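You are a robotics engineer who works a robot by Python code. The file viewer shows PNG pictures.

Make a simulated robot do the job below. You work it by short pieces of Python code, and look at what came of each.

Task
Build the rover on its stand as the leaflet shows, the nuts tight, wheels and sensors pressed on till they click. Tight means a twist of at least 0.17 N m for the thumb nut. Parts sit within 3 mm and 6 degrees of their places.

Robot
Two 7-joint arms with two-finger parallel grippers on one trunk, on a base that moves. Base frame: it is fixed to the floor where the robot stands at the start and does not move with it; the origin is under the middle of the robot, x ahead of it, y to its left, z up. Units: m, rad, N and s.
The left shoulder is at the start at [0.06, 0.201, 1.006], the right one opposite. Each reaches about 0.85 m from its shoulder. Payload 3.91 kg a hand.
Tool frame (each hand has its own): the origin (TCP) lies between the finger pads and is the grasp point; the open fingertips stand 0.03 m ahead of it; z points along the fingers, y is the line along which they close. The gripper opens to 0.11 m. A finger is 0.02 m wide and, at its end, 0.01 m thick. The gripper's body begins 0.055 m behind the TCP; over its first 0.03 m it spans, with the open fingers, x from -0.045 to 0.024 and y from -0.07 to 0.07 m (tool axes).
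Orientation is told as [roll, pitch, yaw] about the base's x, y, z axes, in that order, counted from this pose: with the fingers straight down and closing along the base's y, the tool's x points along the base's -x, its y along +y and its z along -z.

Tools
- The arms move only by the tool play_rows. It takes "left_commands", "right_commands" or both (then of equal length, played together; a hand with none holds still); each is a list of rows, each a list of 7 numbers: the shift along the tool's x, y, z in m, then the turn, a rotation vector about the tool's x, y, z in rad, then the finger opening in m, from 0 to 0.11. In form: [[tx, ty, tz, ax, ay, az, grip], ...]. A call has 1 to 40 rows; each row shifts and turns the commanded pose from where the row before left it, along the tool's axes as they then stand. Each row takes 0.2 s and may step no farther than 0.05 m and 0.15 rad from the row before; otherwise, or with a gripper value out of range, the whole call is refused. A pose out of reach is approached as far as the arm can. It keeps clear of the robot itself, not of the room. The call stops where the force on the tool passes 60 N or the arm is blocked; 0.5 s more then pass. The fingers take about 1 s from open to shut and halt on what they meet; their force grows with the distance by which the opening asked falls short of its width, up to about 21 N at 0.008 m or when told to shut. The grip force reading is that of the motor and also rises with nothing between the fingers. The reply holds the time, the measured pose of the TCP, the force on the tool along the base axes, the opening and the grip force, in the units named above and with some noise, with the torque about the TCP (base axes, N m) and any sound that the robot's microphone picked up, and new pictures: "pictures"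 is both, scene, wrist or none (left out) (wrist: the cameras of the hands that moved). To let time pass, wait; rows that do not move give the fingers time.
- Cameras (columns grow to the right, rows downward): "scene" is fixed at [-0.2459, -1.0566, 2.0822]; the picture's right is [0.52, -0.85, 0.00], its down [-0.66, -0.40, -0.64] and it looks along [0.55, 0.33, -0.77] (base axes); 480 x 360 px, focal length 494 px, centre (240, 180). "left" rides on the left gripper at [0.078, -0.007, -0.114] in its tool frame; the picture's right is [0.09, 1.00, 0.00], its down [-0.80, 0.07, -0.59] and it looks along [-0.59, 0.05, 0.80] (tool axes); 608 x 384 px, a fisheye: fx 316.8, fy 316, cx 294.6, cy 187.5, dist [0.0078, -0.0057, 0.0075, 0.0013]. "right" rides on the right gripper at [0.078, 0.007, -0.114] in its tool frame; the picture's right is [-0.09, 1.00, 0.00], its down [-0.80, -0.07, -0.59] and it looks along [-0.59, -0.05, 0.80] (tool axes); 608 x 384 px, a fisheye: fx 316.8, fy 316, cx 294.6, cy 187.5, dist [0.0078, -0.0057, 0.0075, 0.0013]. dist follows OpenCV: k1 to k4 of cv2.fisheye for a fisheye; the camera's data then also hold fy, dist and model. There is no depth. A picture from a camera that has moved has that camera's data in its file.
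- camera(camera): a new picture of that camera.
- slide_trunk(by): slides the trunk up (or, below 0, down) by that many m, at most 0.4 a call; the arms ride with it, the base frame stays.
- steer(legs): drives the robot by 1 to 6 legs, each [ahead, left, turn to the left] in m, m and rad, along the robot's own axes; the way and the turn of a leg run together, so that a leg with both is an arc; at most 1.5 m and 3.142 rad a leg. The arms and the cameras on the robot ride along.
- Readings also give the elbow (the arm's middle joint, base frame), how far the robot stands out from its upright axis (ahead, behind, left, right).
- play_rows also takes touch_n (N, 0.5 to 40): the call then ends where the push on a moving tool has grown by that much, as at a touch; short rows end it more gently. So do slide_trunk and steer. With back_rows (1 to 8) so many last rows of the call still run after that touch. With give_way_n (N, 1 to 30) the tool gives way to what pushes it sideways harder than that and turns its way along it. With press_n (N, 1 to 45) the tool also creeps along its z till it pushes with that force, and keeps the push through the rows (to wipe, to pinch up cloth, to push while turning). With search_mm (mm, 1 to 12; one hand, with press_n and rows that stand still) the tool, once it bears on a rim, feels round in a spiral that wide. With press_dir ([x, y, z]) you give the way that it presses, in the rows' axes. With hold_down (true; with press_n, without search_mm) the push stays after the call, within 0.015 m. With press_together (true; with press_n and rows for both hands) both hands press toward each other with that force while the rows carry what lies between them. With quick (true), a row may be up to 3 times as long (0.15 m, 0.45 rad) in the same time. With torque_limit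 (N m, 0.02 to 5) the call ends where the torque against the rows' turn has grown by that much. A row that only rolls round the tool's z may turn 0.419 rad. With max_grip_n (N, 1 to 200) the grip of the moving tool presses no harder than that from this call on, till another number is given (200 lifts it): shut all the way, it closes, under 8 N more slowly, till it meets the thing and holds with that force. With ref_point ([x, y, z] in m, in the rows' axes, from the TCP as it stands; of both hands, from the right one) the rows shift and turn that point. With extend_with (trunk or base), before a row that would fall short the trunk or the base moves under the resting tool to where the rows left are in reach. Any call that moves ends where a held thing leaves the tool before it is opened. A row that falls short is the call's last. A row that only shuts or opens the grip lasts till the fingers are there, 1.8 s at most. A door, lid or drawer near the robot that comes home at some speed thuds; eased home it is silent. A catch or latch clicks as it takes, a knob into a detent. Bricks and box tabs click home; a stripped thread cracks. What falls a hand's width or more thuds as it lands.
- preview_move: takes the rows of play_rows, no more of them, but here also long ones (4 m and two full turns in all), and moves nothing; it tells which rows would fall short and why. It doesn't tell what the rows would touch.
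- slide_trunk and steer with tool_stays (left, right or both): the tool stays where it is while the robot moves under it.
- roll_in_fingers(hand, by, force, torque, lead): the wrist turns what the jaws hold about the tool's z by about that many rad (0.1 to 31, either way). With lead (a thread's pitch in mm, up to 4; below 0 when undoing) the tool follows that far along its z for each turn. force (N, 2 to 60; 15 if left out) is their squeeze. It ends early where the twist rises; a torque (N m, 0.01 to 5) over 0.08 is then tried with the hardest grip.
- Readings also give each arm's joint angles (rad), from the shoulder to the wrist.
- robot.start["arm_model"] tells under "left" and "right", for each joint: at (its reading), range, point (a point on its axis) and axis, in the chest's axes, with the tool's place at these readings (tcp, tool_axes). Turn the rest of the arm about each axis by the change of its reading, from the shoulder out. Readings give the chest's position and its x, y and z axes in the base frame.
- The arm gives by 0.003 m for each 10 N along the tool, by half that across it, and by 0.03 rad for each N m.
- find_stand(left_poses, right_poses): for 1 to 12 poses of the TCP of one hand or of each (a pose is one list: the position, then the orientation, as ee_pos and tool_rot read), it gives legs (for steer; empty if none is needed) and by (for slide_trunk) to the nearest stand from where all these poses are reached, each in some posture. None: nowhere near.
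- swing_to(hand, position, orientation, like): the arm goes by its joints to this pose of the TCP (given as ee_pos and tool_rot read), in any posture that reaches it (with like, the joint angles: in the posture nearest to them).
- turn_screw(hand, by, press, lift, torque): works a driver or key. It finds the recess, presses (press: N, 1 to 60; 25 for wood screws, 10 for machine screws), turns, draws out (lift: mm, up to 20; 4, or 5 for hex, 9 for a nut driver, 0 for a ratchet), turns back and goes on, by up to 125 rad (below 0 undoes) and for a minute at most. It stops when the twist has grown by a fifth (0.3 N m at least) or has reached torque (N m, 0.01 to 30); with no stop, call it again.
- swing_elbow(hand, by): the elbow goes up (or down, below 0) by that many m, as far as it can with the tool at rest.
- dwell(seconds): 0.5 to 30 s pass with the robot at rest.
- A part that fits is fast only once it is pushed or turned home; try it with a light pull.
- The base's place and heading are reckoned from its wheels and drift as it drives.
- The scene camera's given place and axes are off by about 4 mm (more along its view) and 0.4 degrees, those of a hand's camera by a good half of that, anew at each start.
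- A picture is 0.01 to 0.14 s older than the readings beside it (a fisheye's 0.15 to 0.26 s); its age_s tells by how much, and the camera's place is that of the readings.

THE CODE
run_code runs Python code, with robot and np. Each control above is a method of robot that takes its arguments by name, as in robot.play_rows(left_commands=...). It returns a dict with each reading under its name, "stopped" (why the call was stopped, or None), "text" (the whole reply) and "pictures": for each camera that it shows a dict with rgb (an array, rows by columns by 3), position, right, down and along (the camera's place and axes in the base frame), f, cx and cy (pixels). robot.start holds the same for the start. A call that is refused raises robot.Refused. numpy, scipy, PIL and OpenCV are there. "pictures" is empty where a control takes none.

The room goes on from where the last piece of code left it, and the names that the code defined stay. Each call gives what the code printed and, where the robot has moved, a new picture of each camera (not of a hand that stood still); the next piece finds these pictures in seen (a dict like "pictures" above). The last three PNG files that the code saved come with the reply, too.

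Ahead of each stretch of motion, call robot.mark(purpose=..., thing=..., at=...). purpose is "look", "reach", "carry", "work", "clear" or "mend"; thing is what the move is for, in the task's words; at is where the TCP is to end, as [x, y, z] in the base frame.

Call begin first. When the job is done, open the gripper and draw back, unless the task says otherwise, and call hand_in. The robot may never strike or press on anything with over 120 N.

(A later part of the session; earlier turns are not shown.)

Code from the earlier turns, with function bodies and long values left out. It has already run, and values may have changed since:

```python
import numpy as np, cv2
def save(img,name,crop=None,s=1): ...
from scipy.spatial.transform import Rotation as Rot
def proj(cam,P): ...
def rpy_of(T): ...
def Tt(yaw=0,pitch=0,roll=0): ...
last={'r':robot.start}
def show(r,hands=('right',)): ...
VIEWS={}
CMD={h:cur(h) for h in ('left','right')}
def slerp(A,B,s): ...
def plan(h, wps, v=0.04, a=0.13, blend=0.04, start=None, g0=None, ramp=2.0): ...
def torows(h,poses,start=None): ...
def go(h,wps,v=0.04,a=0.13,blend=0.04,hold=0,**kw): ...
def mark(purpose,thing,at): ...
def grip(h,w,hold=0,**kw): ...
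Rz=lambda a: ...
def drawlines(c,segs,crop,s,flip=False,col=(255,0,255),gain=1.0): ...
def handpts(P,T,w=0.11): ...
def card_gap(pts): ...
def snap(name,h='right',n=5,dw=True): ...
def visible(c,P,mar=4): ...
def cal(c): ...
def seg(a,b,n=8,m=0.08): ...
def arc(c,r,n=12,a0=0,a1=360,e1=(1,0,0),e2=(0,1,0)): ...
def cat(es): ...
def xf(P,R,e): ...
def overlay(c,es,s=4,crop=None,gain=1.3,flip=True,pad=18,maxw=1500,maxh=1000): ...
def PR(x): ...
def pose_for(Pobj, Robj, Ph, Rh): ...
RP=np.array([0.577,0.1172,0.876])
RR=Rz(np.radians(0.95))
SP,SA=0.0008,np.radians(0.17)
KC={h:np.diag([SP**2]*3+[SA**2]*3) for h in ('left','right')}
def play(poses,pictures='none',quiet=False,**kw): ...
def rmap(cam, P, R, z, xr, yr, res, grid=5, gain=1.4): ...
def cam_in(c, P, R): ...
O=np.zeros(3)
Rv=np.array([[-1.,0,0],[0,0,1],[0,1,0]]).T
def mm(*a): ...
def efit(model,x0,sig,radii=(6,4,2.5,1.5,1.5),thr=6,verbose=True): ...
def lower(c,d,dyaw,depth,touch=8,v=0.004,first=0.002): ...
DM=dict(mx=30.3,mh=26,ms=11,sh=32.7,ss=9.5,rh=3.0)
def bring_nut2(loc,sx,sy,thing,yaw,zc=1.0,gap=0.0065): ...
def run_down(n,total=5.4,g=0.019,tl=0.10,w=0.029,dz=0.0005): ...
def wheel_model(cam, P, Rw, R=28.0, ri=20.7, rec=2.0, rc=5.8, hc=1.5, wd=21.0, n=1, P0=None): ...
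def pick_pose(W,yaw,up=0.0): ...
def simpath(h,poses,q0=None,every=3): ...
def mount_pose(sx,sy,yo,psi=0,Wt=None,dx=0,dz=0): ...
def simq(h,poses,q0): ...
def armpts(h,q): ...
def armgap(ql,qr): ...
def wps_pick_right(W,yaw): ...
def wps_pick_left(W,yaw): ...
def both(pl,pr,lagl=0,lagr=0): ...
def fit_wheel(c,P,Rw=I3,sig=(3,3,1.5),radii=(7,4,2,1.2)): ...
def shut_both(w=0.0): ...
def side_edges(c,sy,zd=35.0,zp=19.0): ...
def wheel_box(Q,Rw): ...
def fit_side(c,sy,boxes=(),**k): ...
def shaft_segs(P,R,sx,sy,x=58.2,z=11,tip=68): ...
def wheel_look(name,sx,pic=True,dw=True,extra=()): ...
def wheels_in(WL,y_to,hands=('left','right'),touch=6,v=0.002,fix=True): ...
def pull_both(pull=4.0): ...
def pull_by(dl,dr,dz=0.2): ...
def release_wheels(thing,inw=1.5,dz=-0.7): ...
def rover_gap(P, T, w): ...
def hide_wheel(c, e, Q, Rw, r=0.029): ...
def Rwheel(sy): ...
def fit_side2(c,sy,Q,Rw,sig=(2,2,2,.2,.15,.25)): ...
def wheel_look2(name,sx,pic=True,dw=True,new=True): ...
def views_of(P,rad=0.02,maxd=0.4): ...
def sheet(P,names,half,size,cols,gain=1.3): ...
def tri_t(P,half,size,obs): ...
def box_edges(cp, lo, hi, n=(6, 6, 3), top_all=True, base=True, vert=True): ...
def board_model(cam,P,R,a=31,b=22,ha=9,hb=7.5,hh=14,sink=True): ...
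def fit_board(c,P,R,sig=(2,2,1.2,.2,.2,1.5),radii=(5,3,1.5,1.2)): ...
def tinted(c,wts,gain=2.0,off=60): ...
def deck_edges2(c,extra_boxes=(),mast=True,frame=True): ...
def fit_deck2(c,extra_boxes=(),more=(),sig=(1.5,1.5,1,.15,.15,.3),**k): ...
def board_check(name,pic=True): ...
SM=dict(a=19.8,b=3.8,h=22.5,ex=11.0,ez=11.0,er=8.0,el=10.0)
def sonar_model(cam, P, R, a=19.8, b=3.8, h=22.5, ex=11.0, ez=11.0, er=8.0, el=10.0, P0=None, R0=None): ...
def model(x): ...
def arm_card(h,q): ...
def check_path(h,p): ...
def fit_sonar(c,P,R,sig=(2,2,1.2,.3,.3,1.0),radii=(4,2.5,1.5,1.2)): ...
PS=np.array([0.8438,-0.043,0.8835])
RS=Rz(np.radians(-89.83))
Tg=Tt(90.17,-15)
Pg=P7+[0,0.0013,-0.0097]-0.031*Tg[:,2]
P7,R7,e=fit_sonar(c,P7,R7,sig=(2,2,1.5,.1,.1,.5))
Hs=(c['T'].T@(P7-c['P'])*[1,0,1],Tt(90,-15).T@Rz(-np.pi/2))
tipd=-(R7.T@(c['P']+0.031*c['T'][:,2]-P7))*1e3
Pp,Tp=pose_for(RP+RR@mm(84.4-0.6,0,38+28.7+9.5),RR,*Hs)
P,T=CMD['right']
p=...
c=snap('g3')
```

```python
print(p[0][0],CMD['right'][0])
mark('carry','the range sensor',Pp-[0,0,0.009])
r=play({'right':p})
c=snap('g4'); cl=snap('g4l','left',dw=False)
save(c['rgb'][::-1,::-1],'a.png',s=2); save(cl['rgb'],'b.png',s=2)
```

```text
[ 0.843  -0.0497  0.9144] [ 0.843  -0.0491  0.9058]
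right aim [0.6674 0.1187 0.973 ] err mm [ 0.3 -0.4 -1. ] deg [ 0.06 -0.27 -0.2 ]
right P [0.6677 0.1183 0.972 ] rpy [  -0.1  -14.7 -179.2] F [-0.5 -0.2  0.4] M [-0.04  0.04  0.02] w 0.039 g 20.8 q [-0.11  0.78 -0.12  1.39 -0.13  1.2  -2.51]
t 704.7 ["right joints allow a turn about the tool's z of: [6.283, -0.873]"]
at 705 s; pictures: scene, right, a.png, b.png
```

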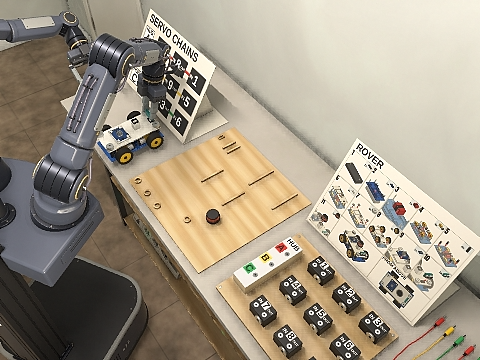

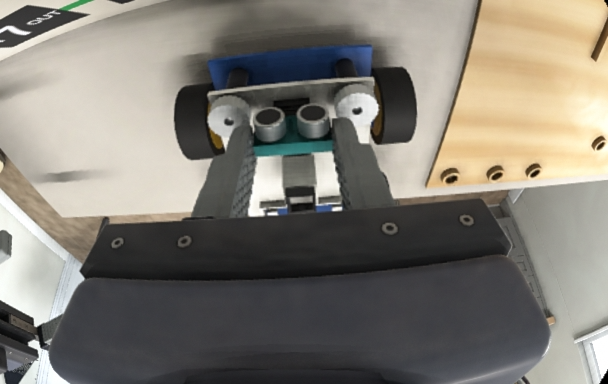

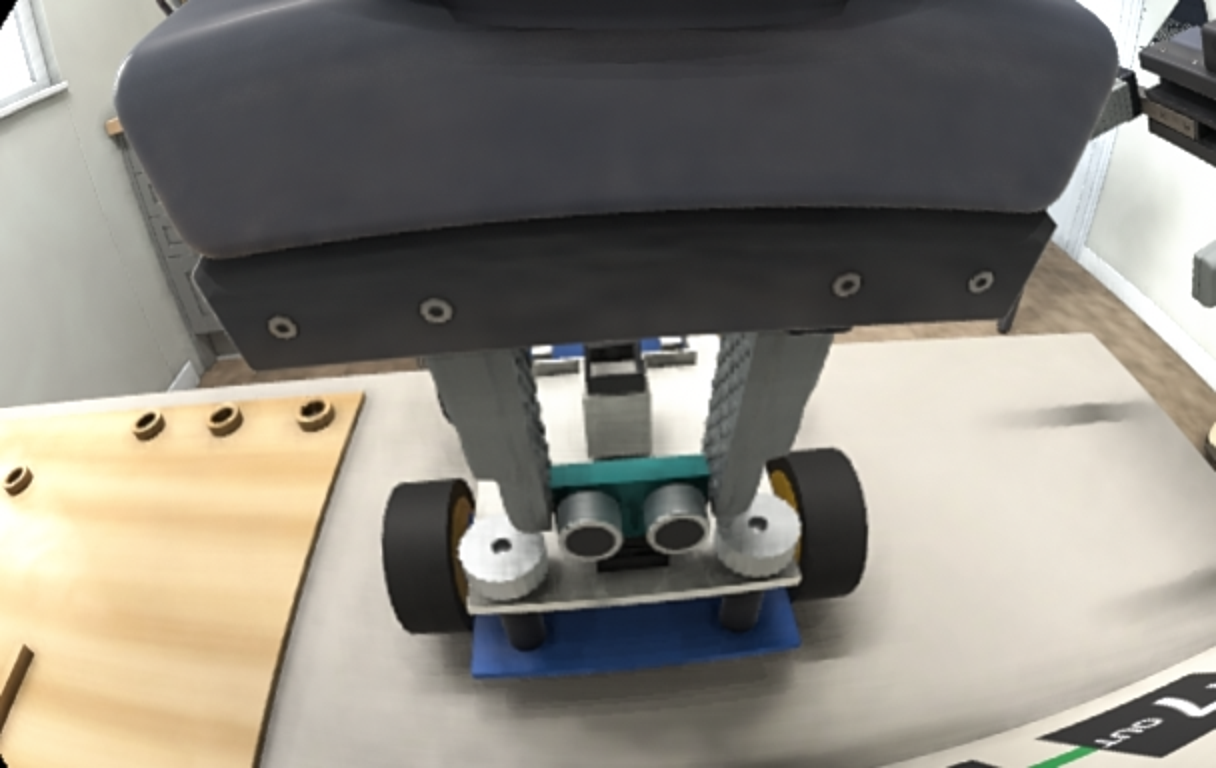

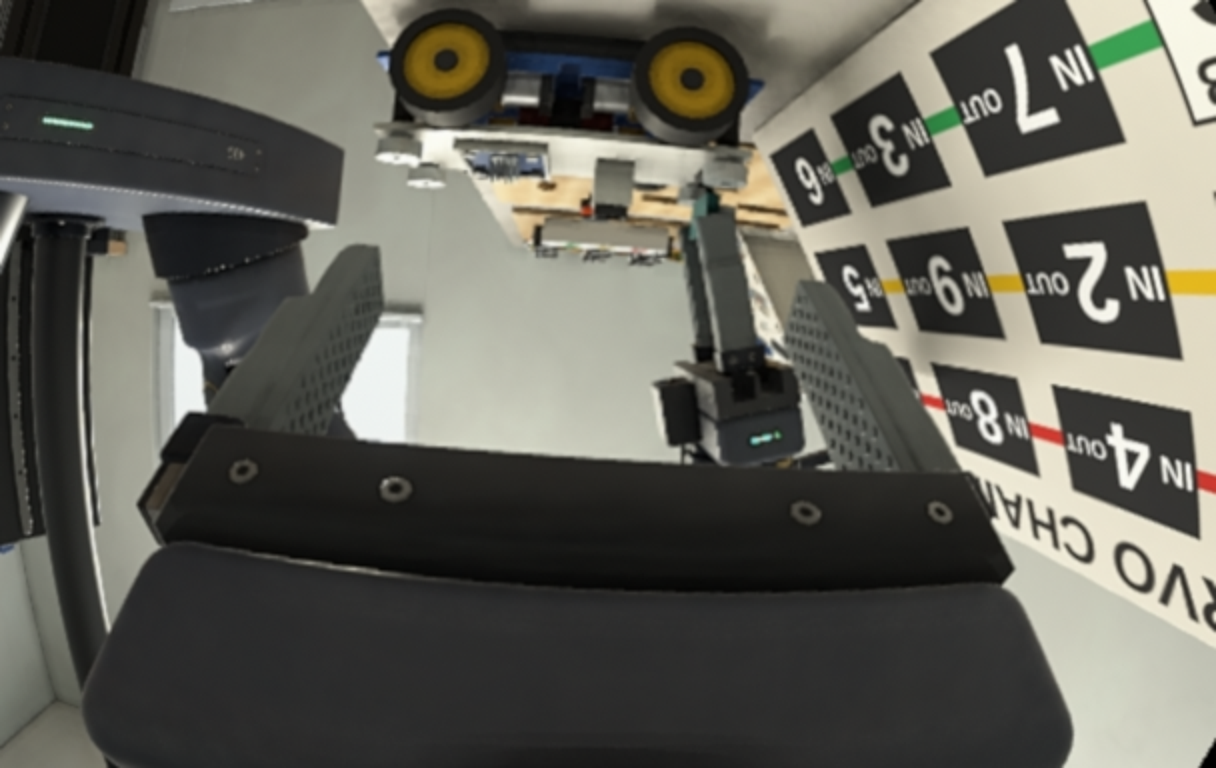

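```python
c=VIEWS['g4']
Ps,Rs,es=fit_sonar(c,c['P']+c['T']@Hs[0],c['T']@Hs[1],sig=(0.7,2,0.7,.3,.3,1.0))
eb=[(Ps,Rs,mm(-4,-30,-30),mm(14,30,0))]
Pd,Rd,ed=fit_deck2(c,eb)
print('sonar in deck',(Rd.T@(Ps-Pd)*1e3).round(2),np.degrees(Rot.from_matrix(Rd.T@Rs).as_rotvec()).round(2))
sock=xf(Pd,Rd,cat(box_edges(Rd.T@(c['position']-Pd)*1e3,(79.5,-10,0),(89.3,10,6.7),(3,6,3),True,True,True)))
save(overlay(c,[es,ed,sock],s=6,crop=(170,40,420,200)),'a.png')
save(drawlines(c,[],(230,70,350,170),10,True,gain=1.8),'b.png')
cl=VIEWS['g4l']
save(drawlines(cl,[],(310,55,400,135),12,True,gain=1.6),'c.png')
```

```text
edges 43 of 59 median px 0.25 inliers 0.93
sonar [661.77 118.47 951.13   0.06  -0.35   0.65] [0.38 0.19 0.42 0.29 0.28 0.46] in tool [-0.58 -0.47 22.04]
edges 31 of 99 median px 0.29 inliers 0.81
deck [576.94 116.95 912.92   0.04   0.05   1.13] [0.37 0.25 0.5  0.15 0.15 0.2 ]
sonar in deck [84.82 -0.12 38.29] [ 0.02 -0.41 -0.48]
at 705 s; pictures: a.png, b.png, c.png
```

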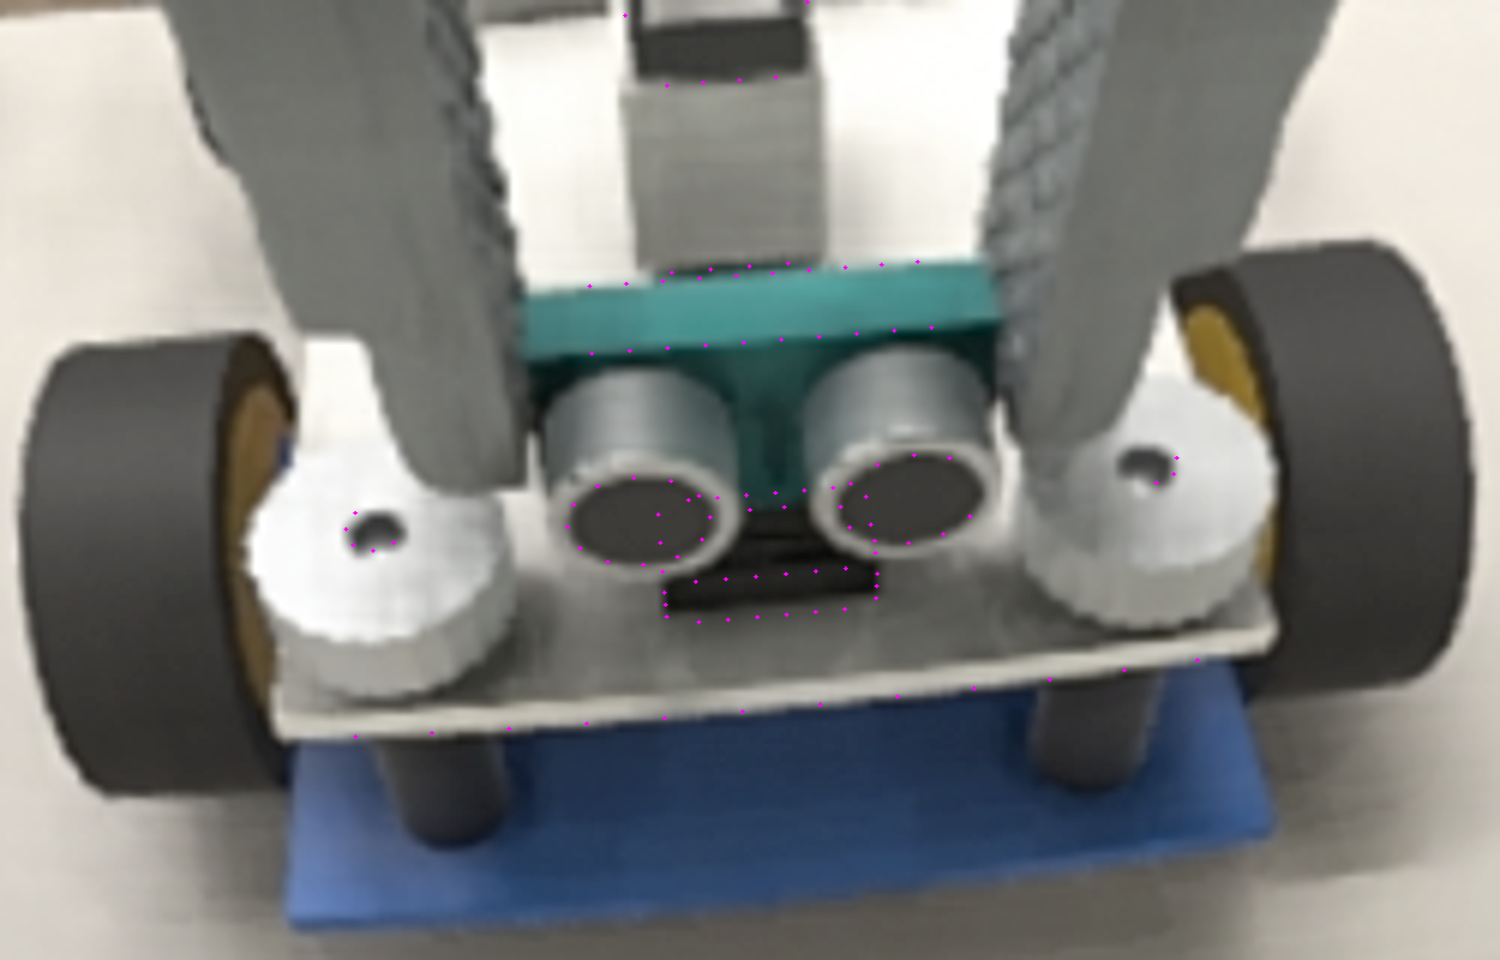

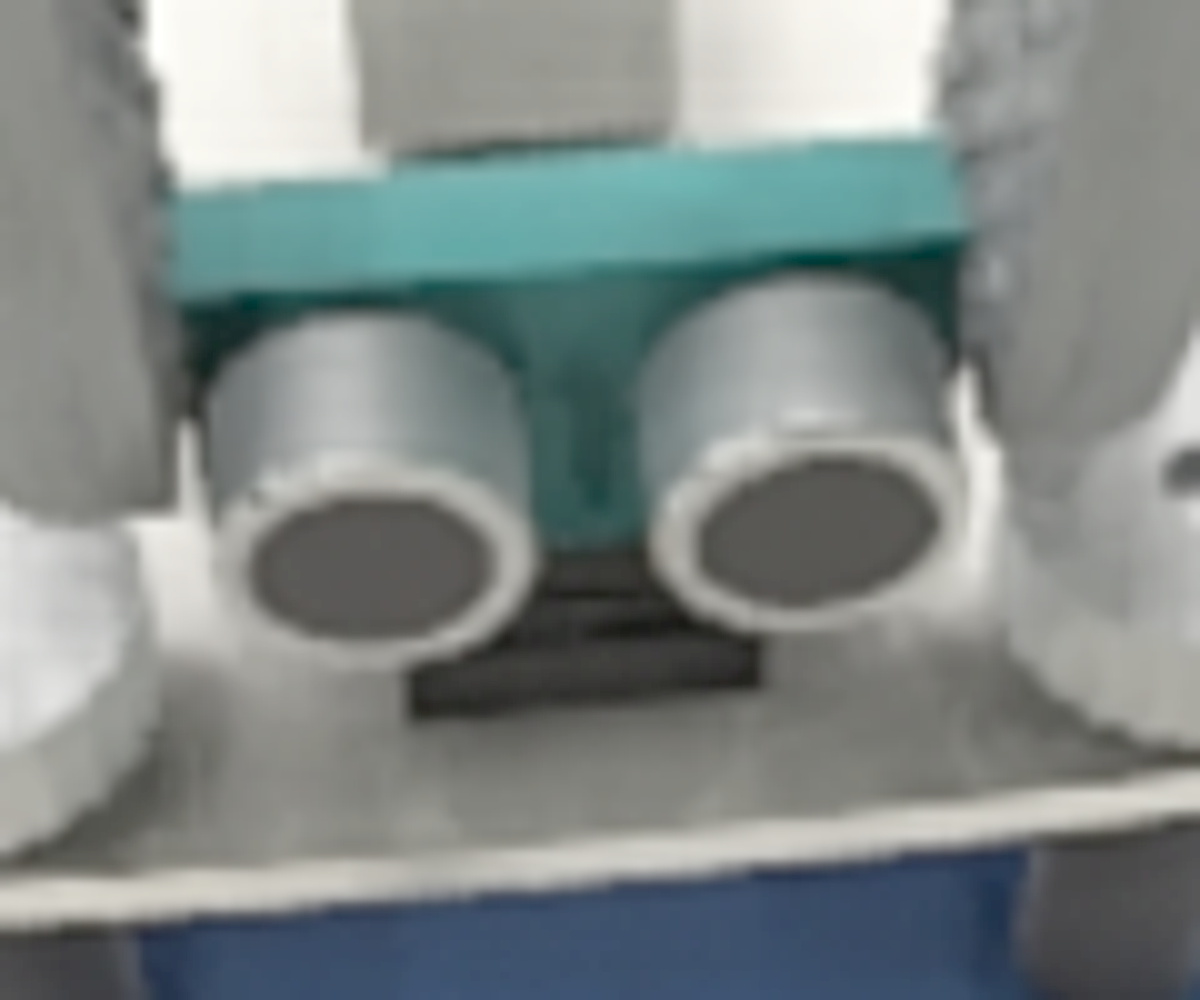

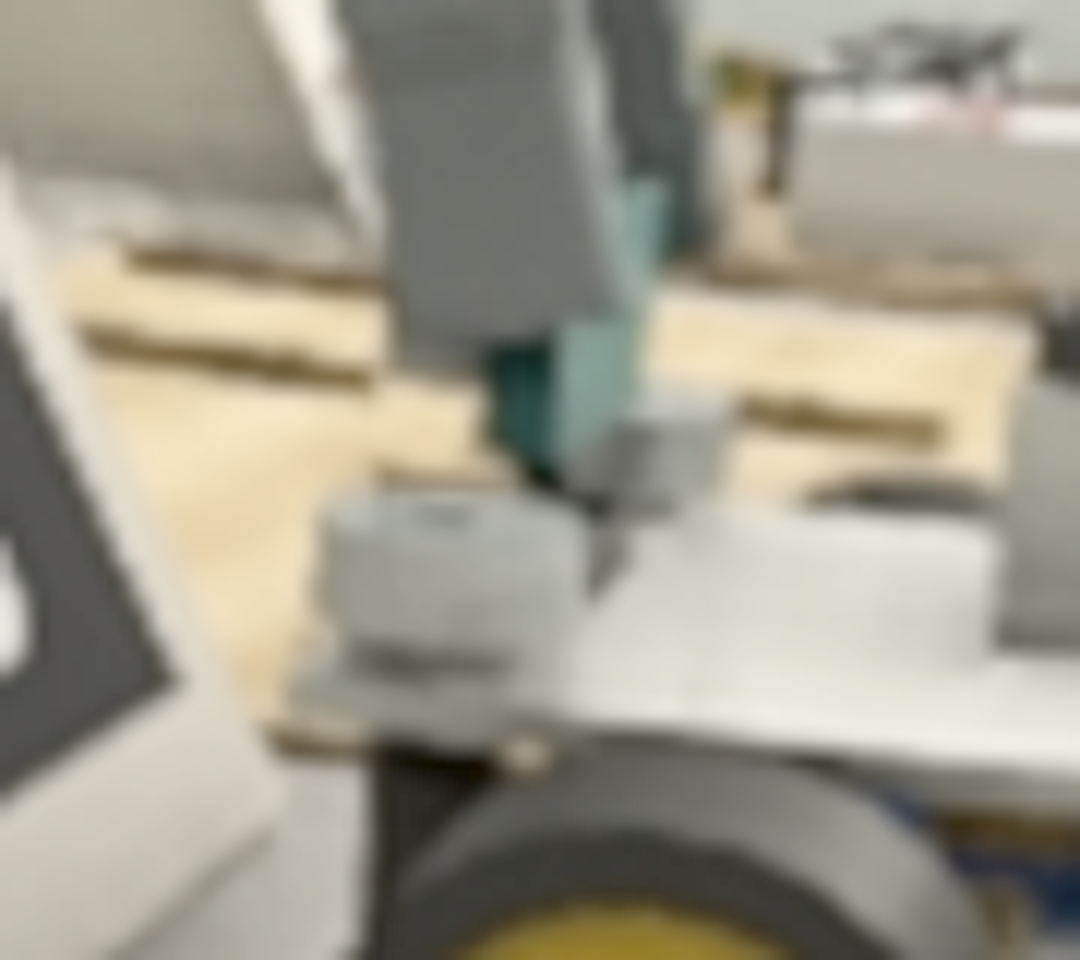

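```python
print([k for k in VIEWS][-40:])
def prof(c,P,R,pts_fn,xs):
    g=cv2.cvtColor(c['rgb'],cv2.COLOR_RGB2GRAY).astype(np.float32) if c['rgb'].dtype==np.uint8 else c['rgb'].mean(2).astype(np.float32)
    out=[]
    for x in xs:
        pts=P+(R@np.array(pts_fn(x)).T*1e-3).T; uv=proj(c,pts).astype(np.float32)
        out.append(cv2.remap(g,uv[:,0][None],uv[:,1][None],cv2.INTER_CUBIC).mean())
    return np.array(out)
c=VIEWS['g4']
xs=np.arange(84,106,0.5)
pr=prof(c,Pd,Rd,lambda x:[(x,y,0) for y in np.linspace(-2,2,9)],xs)
print(list(zip(xs,pr.round(0))))
print(DM)
print('cam in deck',(Rd.T@(c['position']-Pd)*1e3).round(1))
cl=cal('g4l'); 
Pd2,Rd2,ed2=fit_deck2(cl,[(Ps,Rs,mm(-4,-30,-30),mm(14,30,60))])
es2=xf(Ps,Rs,sonar_model(cl,Ps,Rs,**SM))
sock2=xf(Pd2,Rd2,cat(box_edges(Rd2.T@(cl['position']-Pd2)*1e3,(79.5,-10,0),(89.3,10,6.7),(3,6,3),True,True,True)))
es3=xf(Pd2+Rd2@Rd.T@(Ps-Pd),Rd2@Rd.T@Rs,sonar_model(cl,Ps,Rs,**SM))
save(overlay(cl,[es3,ed2,sock2],s=14,crop=(285,55,390,125),gain=1.5),'a.png')
```

```text
['sc1', 'w1r', 'w1l', 'w2r', 'w2l', 'w3r', 'w3l', 'w4r', 'w4l', 'w5r', 'w5l', 'w6r', 'w6l', 'w7r', 'w7l', 'w8r', 'w8l', 'w9r', 'w9l', 'w10r', 'w10l', 'w11r', 'w11l', 'w12r', 'w12l', 'e1', 'e2', 'e2l', 'e3', 'e3l', 'e4', 'e4l', 'e5', 'e5l', 'g1', 'g1l', 'g2', 'g3', 'g4', 'g4l']
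[(np.float64(84.0), np.float32(19.0)), (np.float64(84.5), np.float32(21.0)), (np.float64(85.0), np.float32(21.0)), (np.float64(85.5), np.float32(19.0)), (np.float64(86.0), np.float32(17.0)), (np.float64(86.5), np.float32(15.0)), (np.float64(87.0), np.float32(14.0)), (np.float64(87.5), np.float32(18.0)), (np.float64(88.0), np.float32(29.0)), (np.float64(88.5), np.float32(42.0)), (np.float64(89.0), np.float32(47.0)), (np.float64(89.5), np.float32(52.0)), (np.float64(90.0), np.float32(56.0)), (np.float64(90.5), np.float32(60.0)), (np.float64(91.0), np.float32(64.0)), (np.float64(91.5), np.float32(67.0)), (np.float64(92.0), np.float32(71.0)), (np.float64(92.5), np.float32(73.0)), (np.float64(93.0), np.float32(74.0)), (np.float64(93.5), np.float32(76.0)), (np.float64(94.0), np.float32(77.0)), (np.float64(94.5), np.float32(79.0)), (np.float64(95.0), np.float32(80.0)), (np.float64(95.5), np.float32(81.0)), (np.float64(96.0), np.float32(80.0)), (np.float64(96.5), np.float32(91.0)), (np.float64(97.0), np.float32(116.0)), (np.float64(97.5), np.float32(148.0)), (np.float64(98.0), np.float32(169.0)), (np.float64(98.5), np.float32(174.0)), (np.float64(99.0), np.float32(161.0)), (np.float64(99.5), np.float32(120.0)), (np.float64(100.0), np.float32(71.0)), (np.float64(100.5), np.float32(35.0)), (np.float64(101.0), np.float32(27.0)), (np.float64(101.5), np.float32(30.0)), (np.float64(102.0), np.float32(32.0)), (np.float64(102.5), np.float32(33.0)), (np.float64(103.0), np.float32(32.0)), (np.float64(103.5), np.float32(32.0)), (np.float64(104.0), np.float32(33.0)), (np.float64(104.5), np.float32(32.0)), (np.float64(105.0), np.float32(32.0)), (np.float64(105.5), np.float32(32.0))]
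{'mx': 30.3, 'mh': 26, 'ms': 11, 'sh': 32.7, 'ss': 9.5, 'rh': 3.0}
cam in deck [193.9  -8.2 151.3]
edges 72 of 85 median px 0.42 inliers 0.72
deck [576.36 117.07 916.56  -0.14  -0.1    0.8 ] [0.25 1.16 0.29 0.12 0.1  0.28]
at 705 s; pictures: a.png
```

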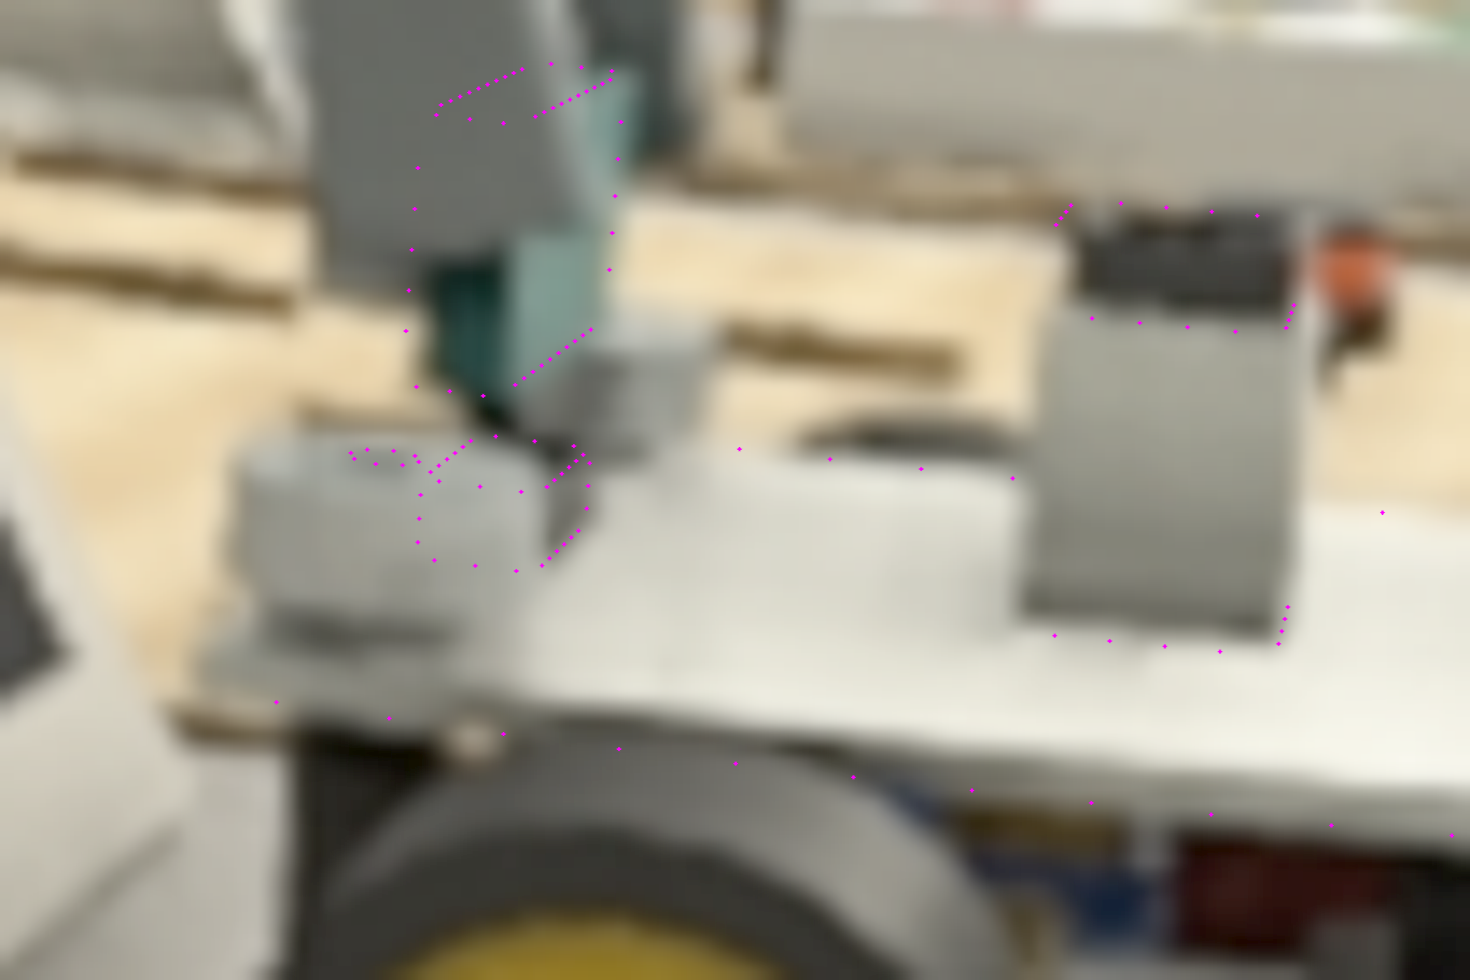

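```python
c=VIEWS['g4']
mark('carry','the range sensor',c['P']-[0,0,0.0096])
r=lower(c,mm(0.5,-0.1,0),-0.48,0.0125,touch=8,v=0.003)
c=snap('g5'); show(last['r']); cl=snap('g5l','left',dw=False)
Ps,Rs,es=fit_sonar(c,c['P']+c['T']@mm(-0.6,-0.45,22),c['T']@Hs[1],sig=(0.7,1,0.7,.3,.3,1.0))
Pd,Rd,ed=fit_deck2(c,[(Ps,Rs,mm(-4,-30,-30),mm(14,30,0))])
print('sonar in deck',(Rd.T@(Ps-Pd)*1e3).round(2),np.degrees(Rot.from_matrix(Rd.T@Rs).as_rotvec()).round(2))
save(overlay(c,[es,ed],s=6,crop=(170,40,420,200)),'a.png')
save(drawlines(cl,[],(310,55,400,135),10,True,gain=1.6),'c.png')
```

```text
right aim [0.6673 0.1184 0.9598] err mm [-0.9 -0.4  4.3] deg [0.18 0.17 0.02]
right P [0.6664 0.1179 0.9641] rpy [  -0.2  -15.  -178.8] F [-2.2 -0.5  6.7] M [0.03 0.11 0.02] w 0.039 g 20.7 q [-0.1   0.79 -0.12  1.4  -0.13  1.19 -2.52]
t 706.8 ["right joints allow a turn about the tool's z of: [6.283, -0.873]", 'heard: snap']
right P [0.6665 0.118  0.9641] rpy [  -0.2  -15.  -178.8] F [-2.1 -0.9  7.7] M [0.07 0.1  0.02] w 0.039 g 20.7 q [-0.1   0.79 -0.12  1.4  -0.13  1.19 -2.52]
t 707.3 []
edges 14 of 59 median px 0.41 inliers 0.79
sonar [660.58 118.48 942.63   0.18  -0.09   0.84] [0.45 0.27 0.52 0.29 0.29 0.69] in tool [-0.12 -0.54 22.26]
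edges 17 of 100 median px 0.22 inliers 1.0
deck [577.1  116.19 914.56   0.04   0.01   1.05] [0.5  0.55 0.61 0.15 0.15 0.22]
sonar in deck [83.51  0.78 28.08] [ 0.14 -0.1  -0.22]
at 707 s; pictures: scene, right, a.png, c.png
```

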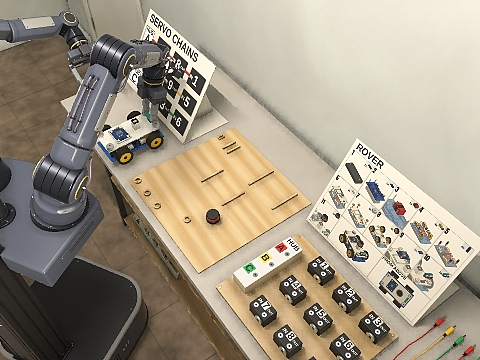

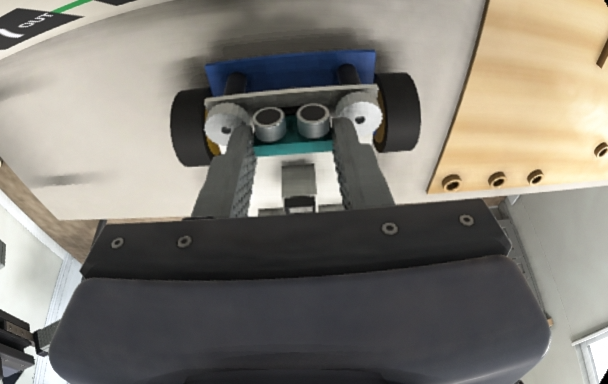

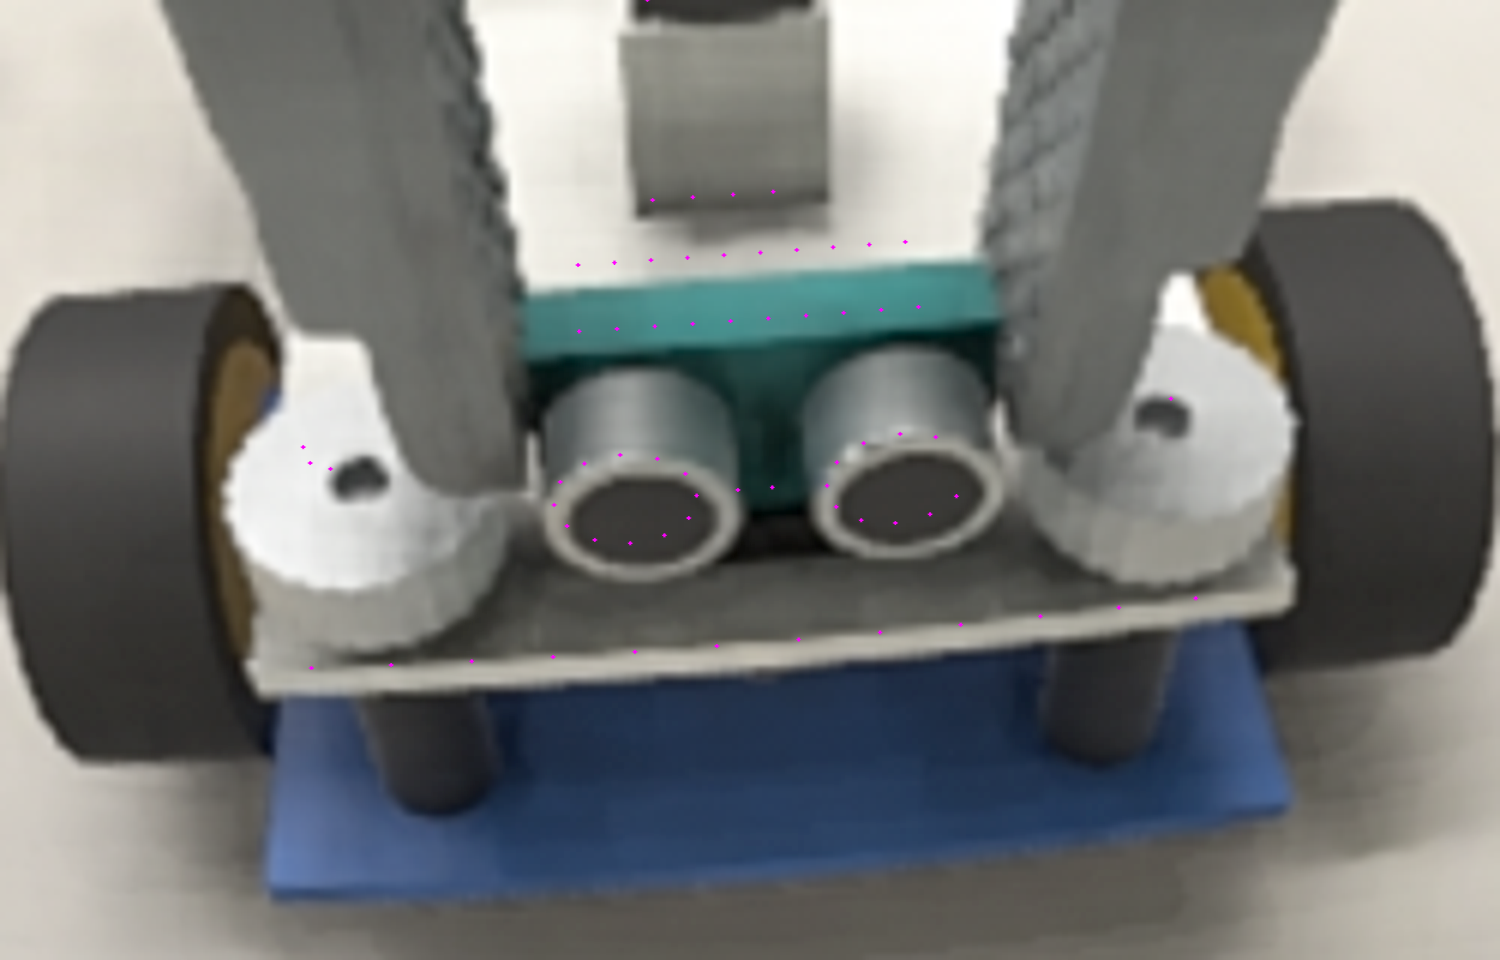

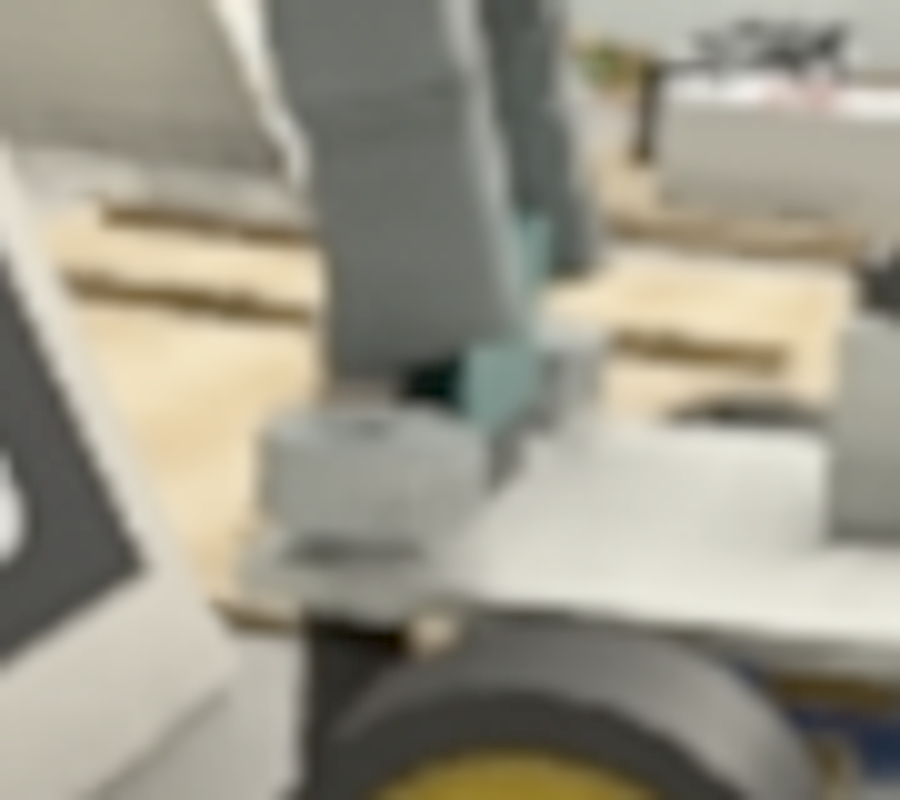

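```python
P,T=CMD['right']
mark('work','the range sensor',P+[0,0,0.004])
Pq=P+[-0.0003,0,0.004]
r=play({'right':[(P+[0,0,0.0015],T,0.0),(P+[-0.0002,0,0.003],T,0.0),(Pq,T,0.0),(Pq,T,0.0),(Pq,T,0.0),(Pq,T,0.0)]})
c=snap('g6',dw=False); cl=snap('g6l','left',dw=False)
a=drawlines(VIEWS['g5'],[],(170,40,420,200),3,True,gain=1.4); b=drawlines(c,[],(170,40,420,200),3,True,gain=1.4)
save(np.hstack([a,b]),'a.png')
d=np.abs(c['rgb'].astype(float)-VIEWS['g5']['rgb'].astype(float)).mean(2); save(np.clip(d*5,0,255).astype(np.uint8)[40:200,170:420][::-1,::-1],'b.png',s=3)
```

```text
right aim [0.667  0.1184 0.9638] err mm [-0.7 -0.3  0.3] deg [0.18 0.11 0.02]
right P [0.6663 0.118  0.9641] rpy [  -0.2  -14.9 -178.8] F [ 0.5 -0.8 -1. ] M [ 0.06  0.01 -0.01] w 0.039 g 21.4 q [-0.1   0.79 -0.12  1.4  -0.14  1.18 -2.51]
t 708.6 ["right joints allow a turn about the tool's z of: [6.283, -0.873]"]
at 709 s; pictures: scene, a.png, b.png
```

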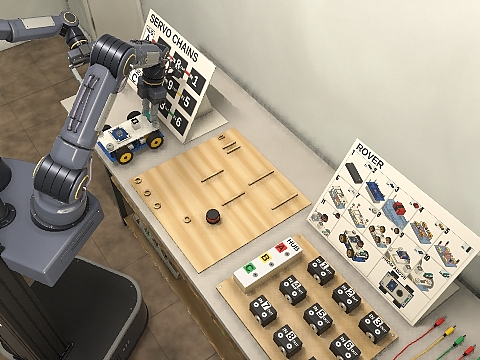

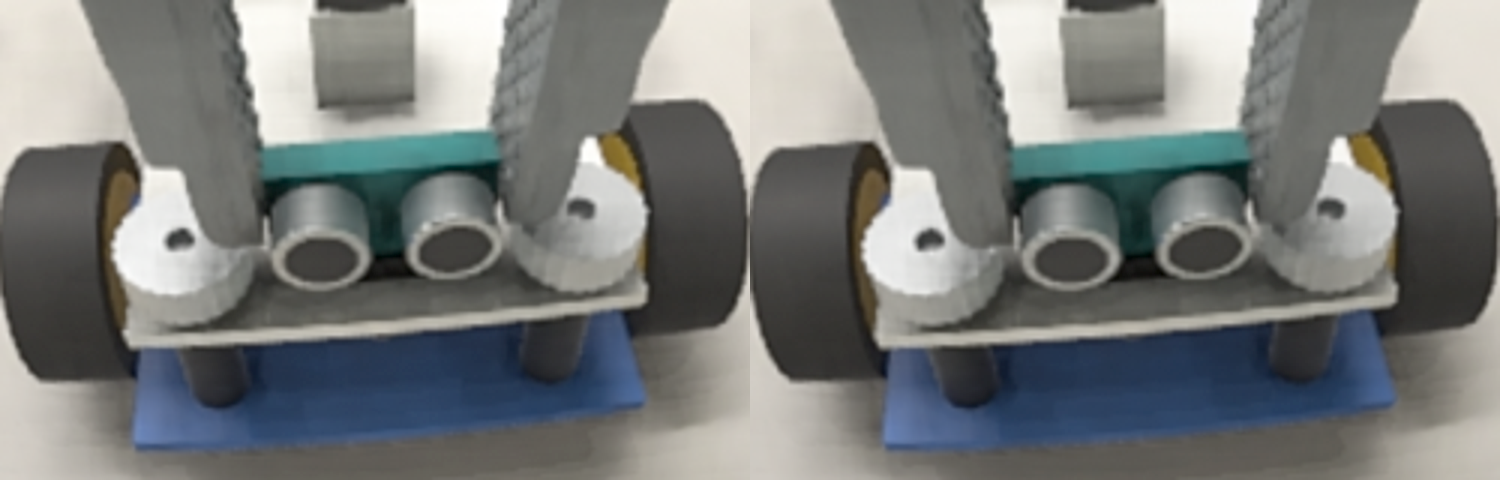

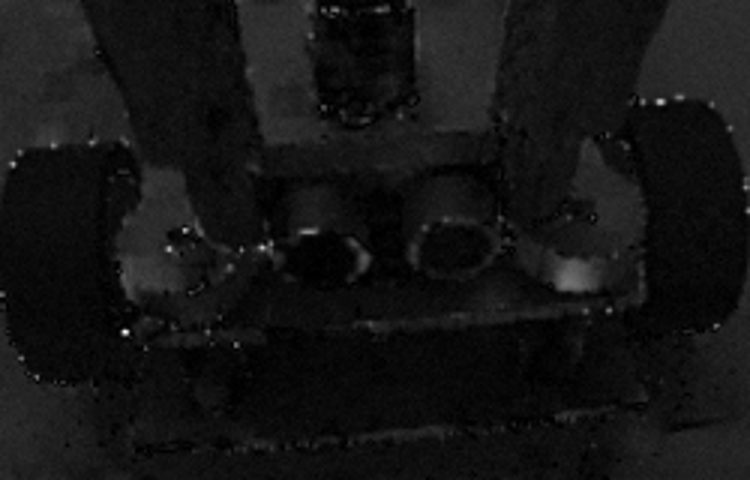

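```python
L0=np.array([0.625,-0.318,0.875])
lst=[]
for k,v in VIEWS.items():
    try:
        if 'position' not in v: continue
        d=L0-v['position']; uv=proj(v,L0[None])[0]; H_,W_=v['rgb'].shape[:2]
        if d@v['along']>0.02 and 25<uv[0]<W_-25 and 20<uv[1]<H_-20 and (('hand' not in v) or visible(v,L0[None],0)[0]):
            lst.append((np.linalg.norm(d).round(3),k,uv.round(0),v['position'].round(3)))
    except Exception as e: print(k,e)
lst.sort(key=lambda x:x[0])
for l in lst[:20]: print(l)
ims=[]
for d,k,uv,_ in lst[:8]:
    v=VIEWS[k]; rr=int(0.045/d*317)+2; x0=int(np.clip(uv[0]-rr,0,608-2*rr)); y0=int(np.clip(uv[1]-rr,0,384-2*rr))
    im=drawlines(v,[],(x0,y0,x0+2*rr,y0+2*rr),380/(2*rr),True,gain=1.8); im=cv2.resize(im,(380,380)); cv2.putText(im,k,(5,20),0,0.7,(255,0,255),2); ims.append(im)
save(np.vstack([np.hstack(ims[:4]),np.hstack(ims[4:8])]),'a.png')
import glob; print(sorted(glob.glob('*.png')))
```

```text
(np.float64(0.172), 'f2', array([454., 148.]), array([ 0.474, -0.392,  0.913]))
(np.float64(0.175), 'f1', array([447., 111.]), array([ 0.681, -0.394,  1.023]))
(np.float64(0.194), 'w1l', array([400.,  46.]), array([ 0.604, -0.193,  1.022]))
(np.float64(0.195), 'w1r', array([ 85., 214.]), array([ 0.691, -0.428,  1.022]))
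(np.float64(0.198), 'mo4', array([431., 126.]), array([ 0.451, -0.392,  0.934]))
(np.float64(0.318), 'n2', array([139.,  54.]), array([ 0.564, -0.177,  1.154]))
(np.float64(0.366), 's1', array([ 41., 272.]), array([ 0.434, -0.041,  1.019]))
(np.float64(0.563), 'r1', array([177., 138.]), array([ 0.337, -0.199,  1.343]))
(np.float64(0.568), 'k1f', array([561., 288.]), array([0.542, 0.211, 1.065]))
(np.float64(0.569), 'k1i', array([ 40., 299.]), array([0.416, 0.176, 1.065]))
(np.float64(0.57), 'k1h', array([ 39., 299.]), array([0.417, 0.177, 1.066]))
(np.float64(0.661), 'w6l', array([271., 209.]), array([0.623, 0.34 , 0.929]))
(np.float64(0.662), 'w5l', array([272., 208.]), array([0.623, 0.342, 0.929]))
(np.float64(0.662), 'w7l', array([271., 208.]), array([0.623, 0.342, 0.929]))
(np.float64(0.67), 'w4l', array([270., 208.]), array([0.625, 0.349, 0.93 ]))
(np.float64(0.671), 'w11l', array([327., 212.]), array([0.508, 0.34 , 0.931]))
(np.float64(0.671), 'w12l', array([327., 211.]), array([0.508, 0.34 , 0.93 ]))
(np.float64(0.674), 'w3l', array([271., 209.]), array([0.623, 0.354, 0.93 ]))
(np.float64(0.676), 'w10l', array([327., 211.]), array([0.508, 0.345, 0.93 ]))
(np.float64(0.687), 'w9l', array([326., 211.]), array([0.51 , 0.357, 0.929]))
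['a.png', 'b.png', 'c.png']
at 709 s; pictures: a.png
```

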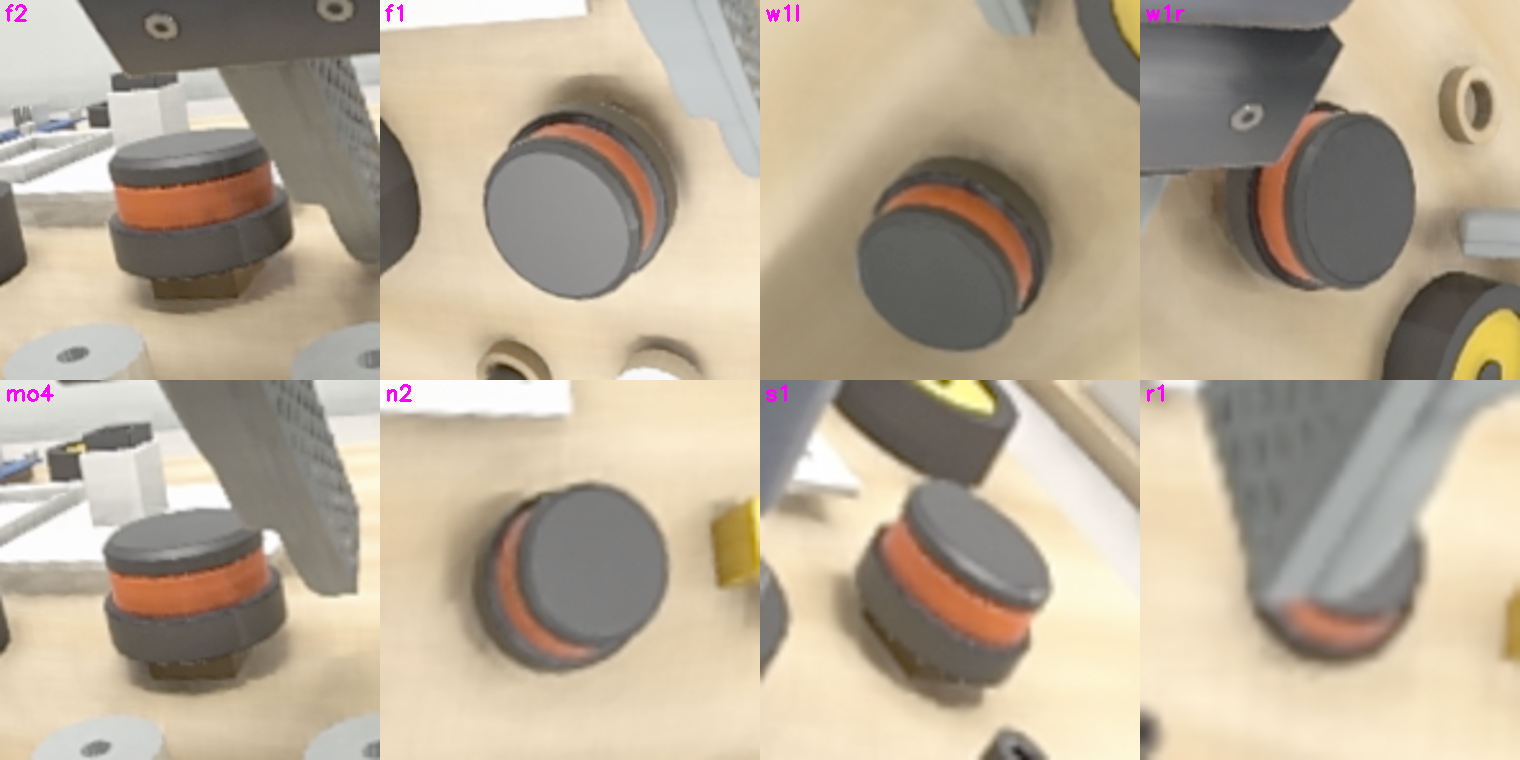

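```python
ims=[]
for k in ('f2','mo4'):
    v=VIEWS[k]; uv=proj(v,L0[None])[0]; rr=55; x0=int(uv[0]-rr); y0=int(uv[1]-rr)
    ims.append(drawlines(v,[],(x0,y0,x0+2*rr,y0+2*rr),7,True,gain=2.0))
save(np.hstack(ims),'a.png')
```

```text
at 709 s; pictures: a.png
```

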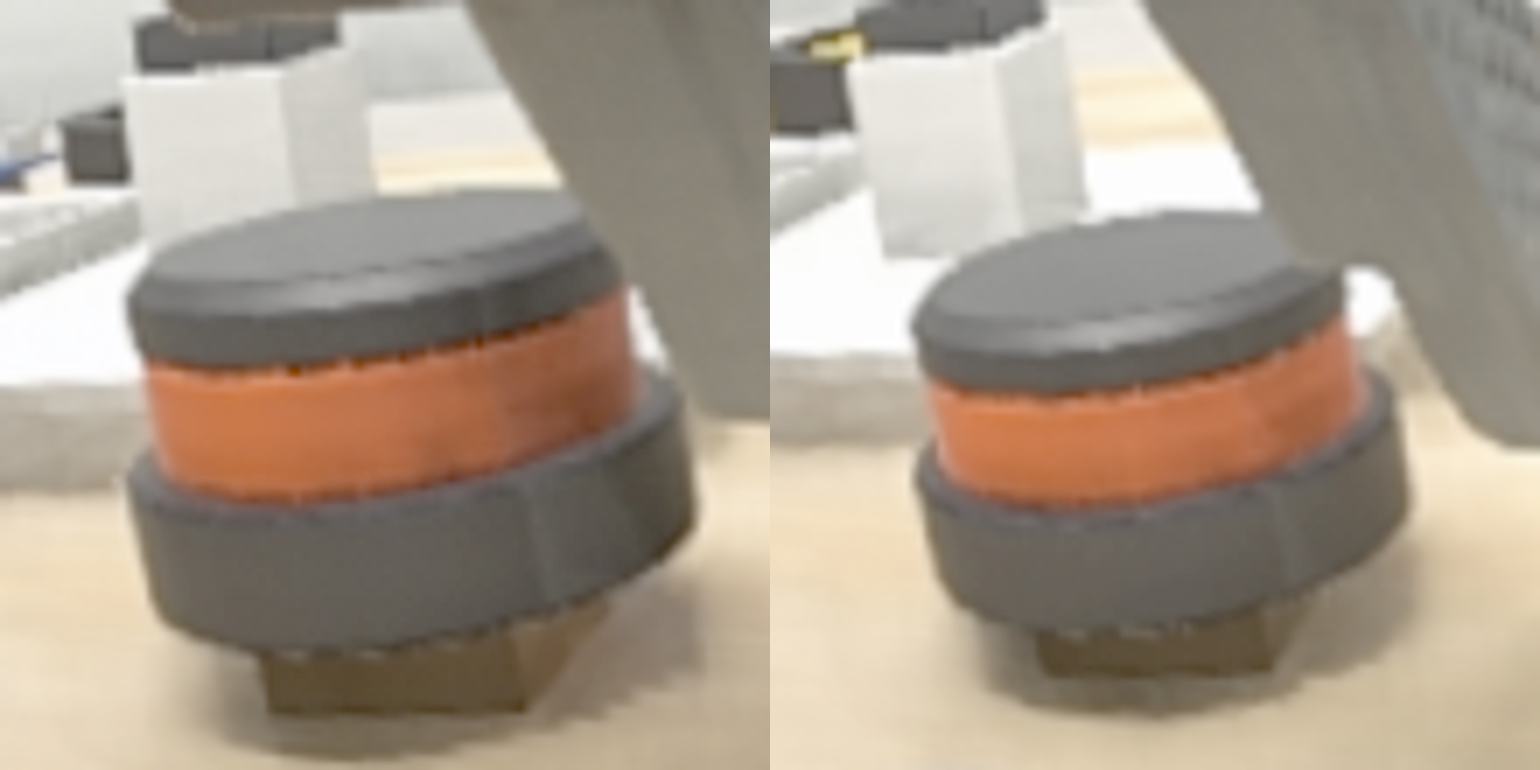

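```python
def lidar_model(c,P,R,r1=20,h1=10,r2=18,hb=19,ht=25.5,ch=1.6,P0=None):
    # origin: middle of the underside of the base
    P0=P if P0 is None else P0
    cp=R.T@(c['position']-P0); a=np.degrees(np.arctan2(cp[1],cp[0])); es=[]
    def hh(r): return np.degrees(np.arccos(min(1,r*1e-3/np.hypot(*cp[:2]))))
    for r,z0,z1 in ((r1,1,h1-1),(r2,h1+4,ht-ch-0.5)):
        for s in (1,-1):
            t=np.radians(a+s*hh(r)); es.append(seg(mm(r*np.cos(t),r*np.sin(t),z0),mm(r*np.cos(t),r*np.sin(t),z1),4))
    es.append(arc(mm(0,0,0),r1*1e-3,11,a-hh(r1)+12,a+hh(r1)-12))
    es.append(arc(mm(0,0,h1),r2*1e-3,9,a-hh(r2)+18,a+hh(r2)-18))
    es.append(arc(mm(0,0,hb),r2*1e-3,9,a-hh(r2)+18,a+hh(r2)-18))
    el=np.degrees(np.arctan2(cp[2]-ht*1e-3,np.hypot(*cp[:2])))
    es.append(arc(mm(0,0,ht-(ch if el>45 else 0)),(r2-(0 if el>45 else ch))*1e-3,9,a+135,a+225))
    return cat(es)
names=['f2','mo4','f1','w1l','w1r','n2','s1']
cams=[cal(n) for n in names]
Lp=np.array([0.625,-0.318,0.863])
# coarse: centre of the orange band in each view
def model(x):
    out=[]
    for i,cc in enumerate(cams):
        Pq=x[:3]*1e-3+x[9+3*i:12+3*i]*1e-3
        out.append((cc,xf(Pq,np.eye(3),lidar_model(cc,Pq,np.eye(3),*x[3:9],P0=Lp))))
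    return out
x0=np.r_[Lp*1e3,20,10,18,19,25.5,1.6,np.zeros(3*len(cams))]
def sheet_l(x):
    ims=[]
    for n,(cc,e) in zip(names,model(x)):
        im=overlay(cc,[e],s=8,gain=1.8,pad=10,maxw=380,maxh=380); o=np.zeros((380,380,3),np.uint8); o[:im.shape[0],:im.shape[1]]=im[:380,:380]; cv2.putText(o,n,(5,20),0,0.7,(255,0,255),2); ims.append(o)
    ims+= [ims[0]*0]*(8-len(ims)); return np.vstack([np.hstack(ims[:4]),np.hstack(ims[4:8])])
save(sheet_l(x0),'a.png')
```

```text
at 709 s; pictures: a.png
```

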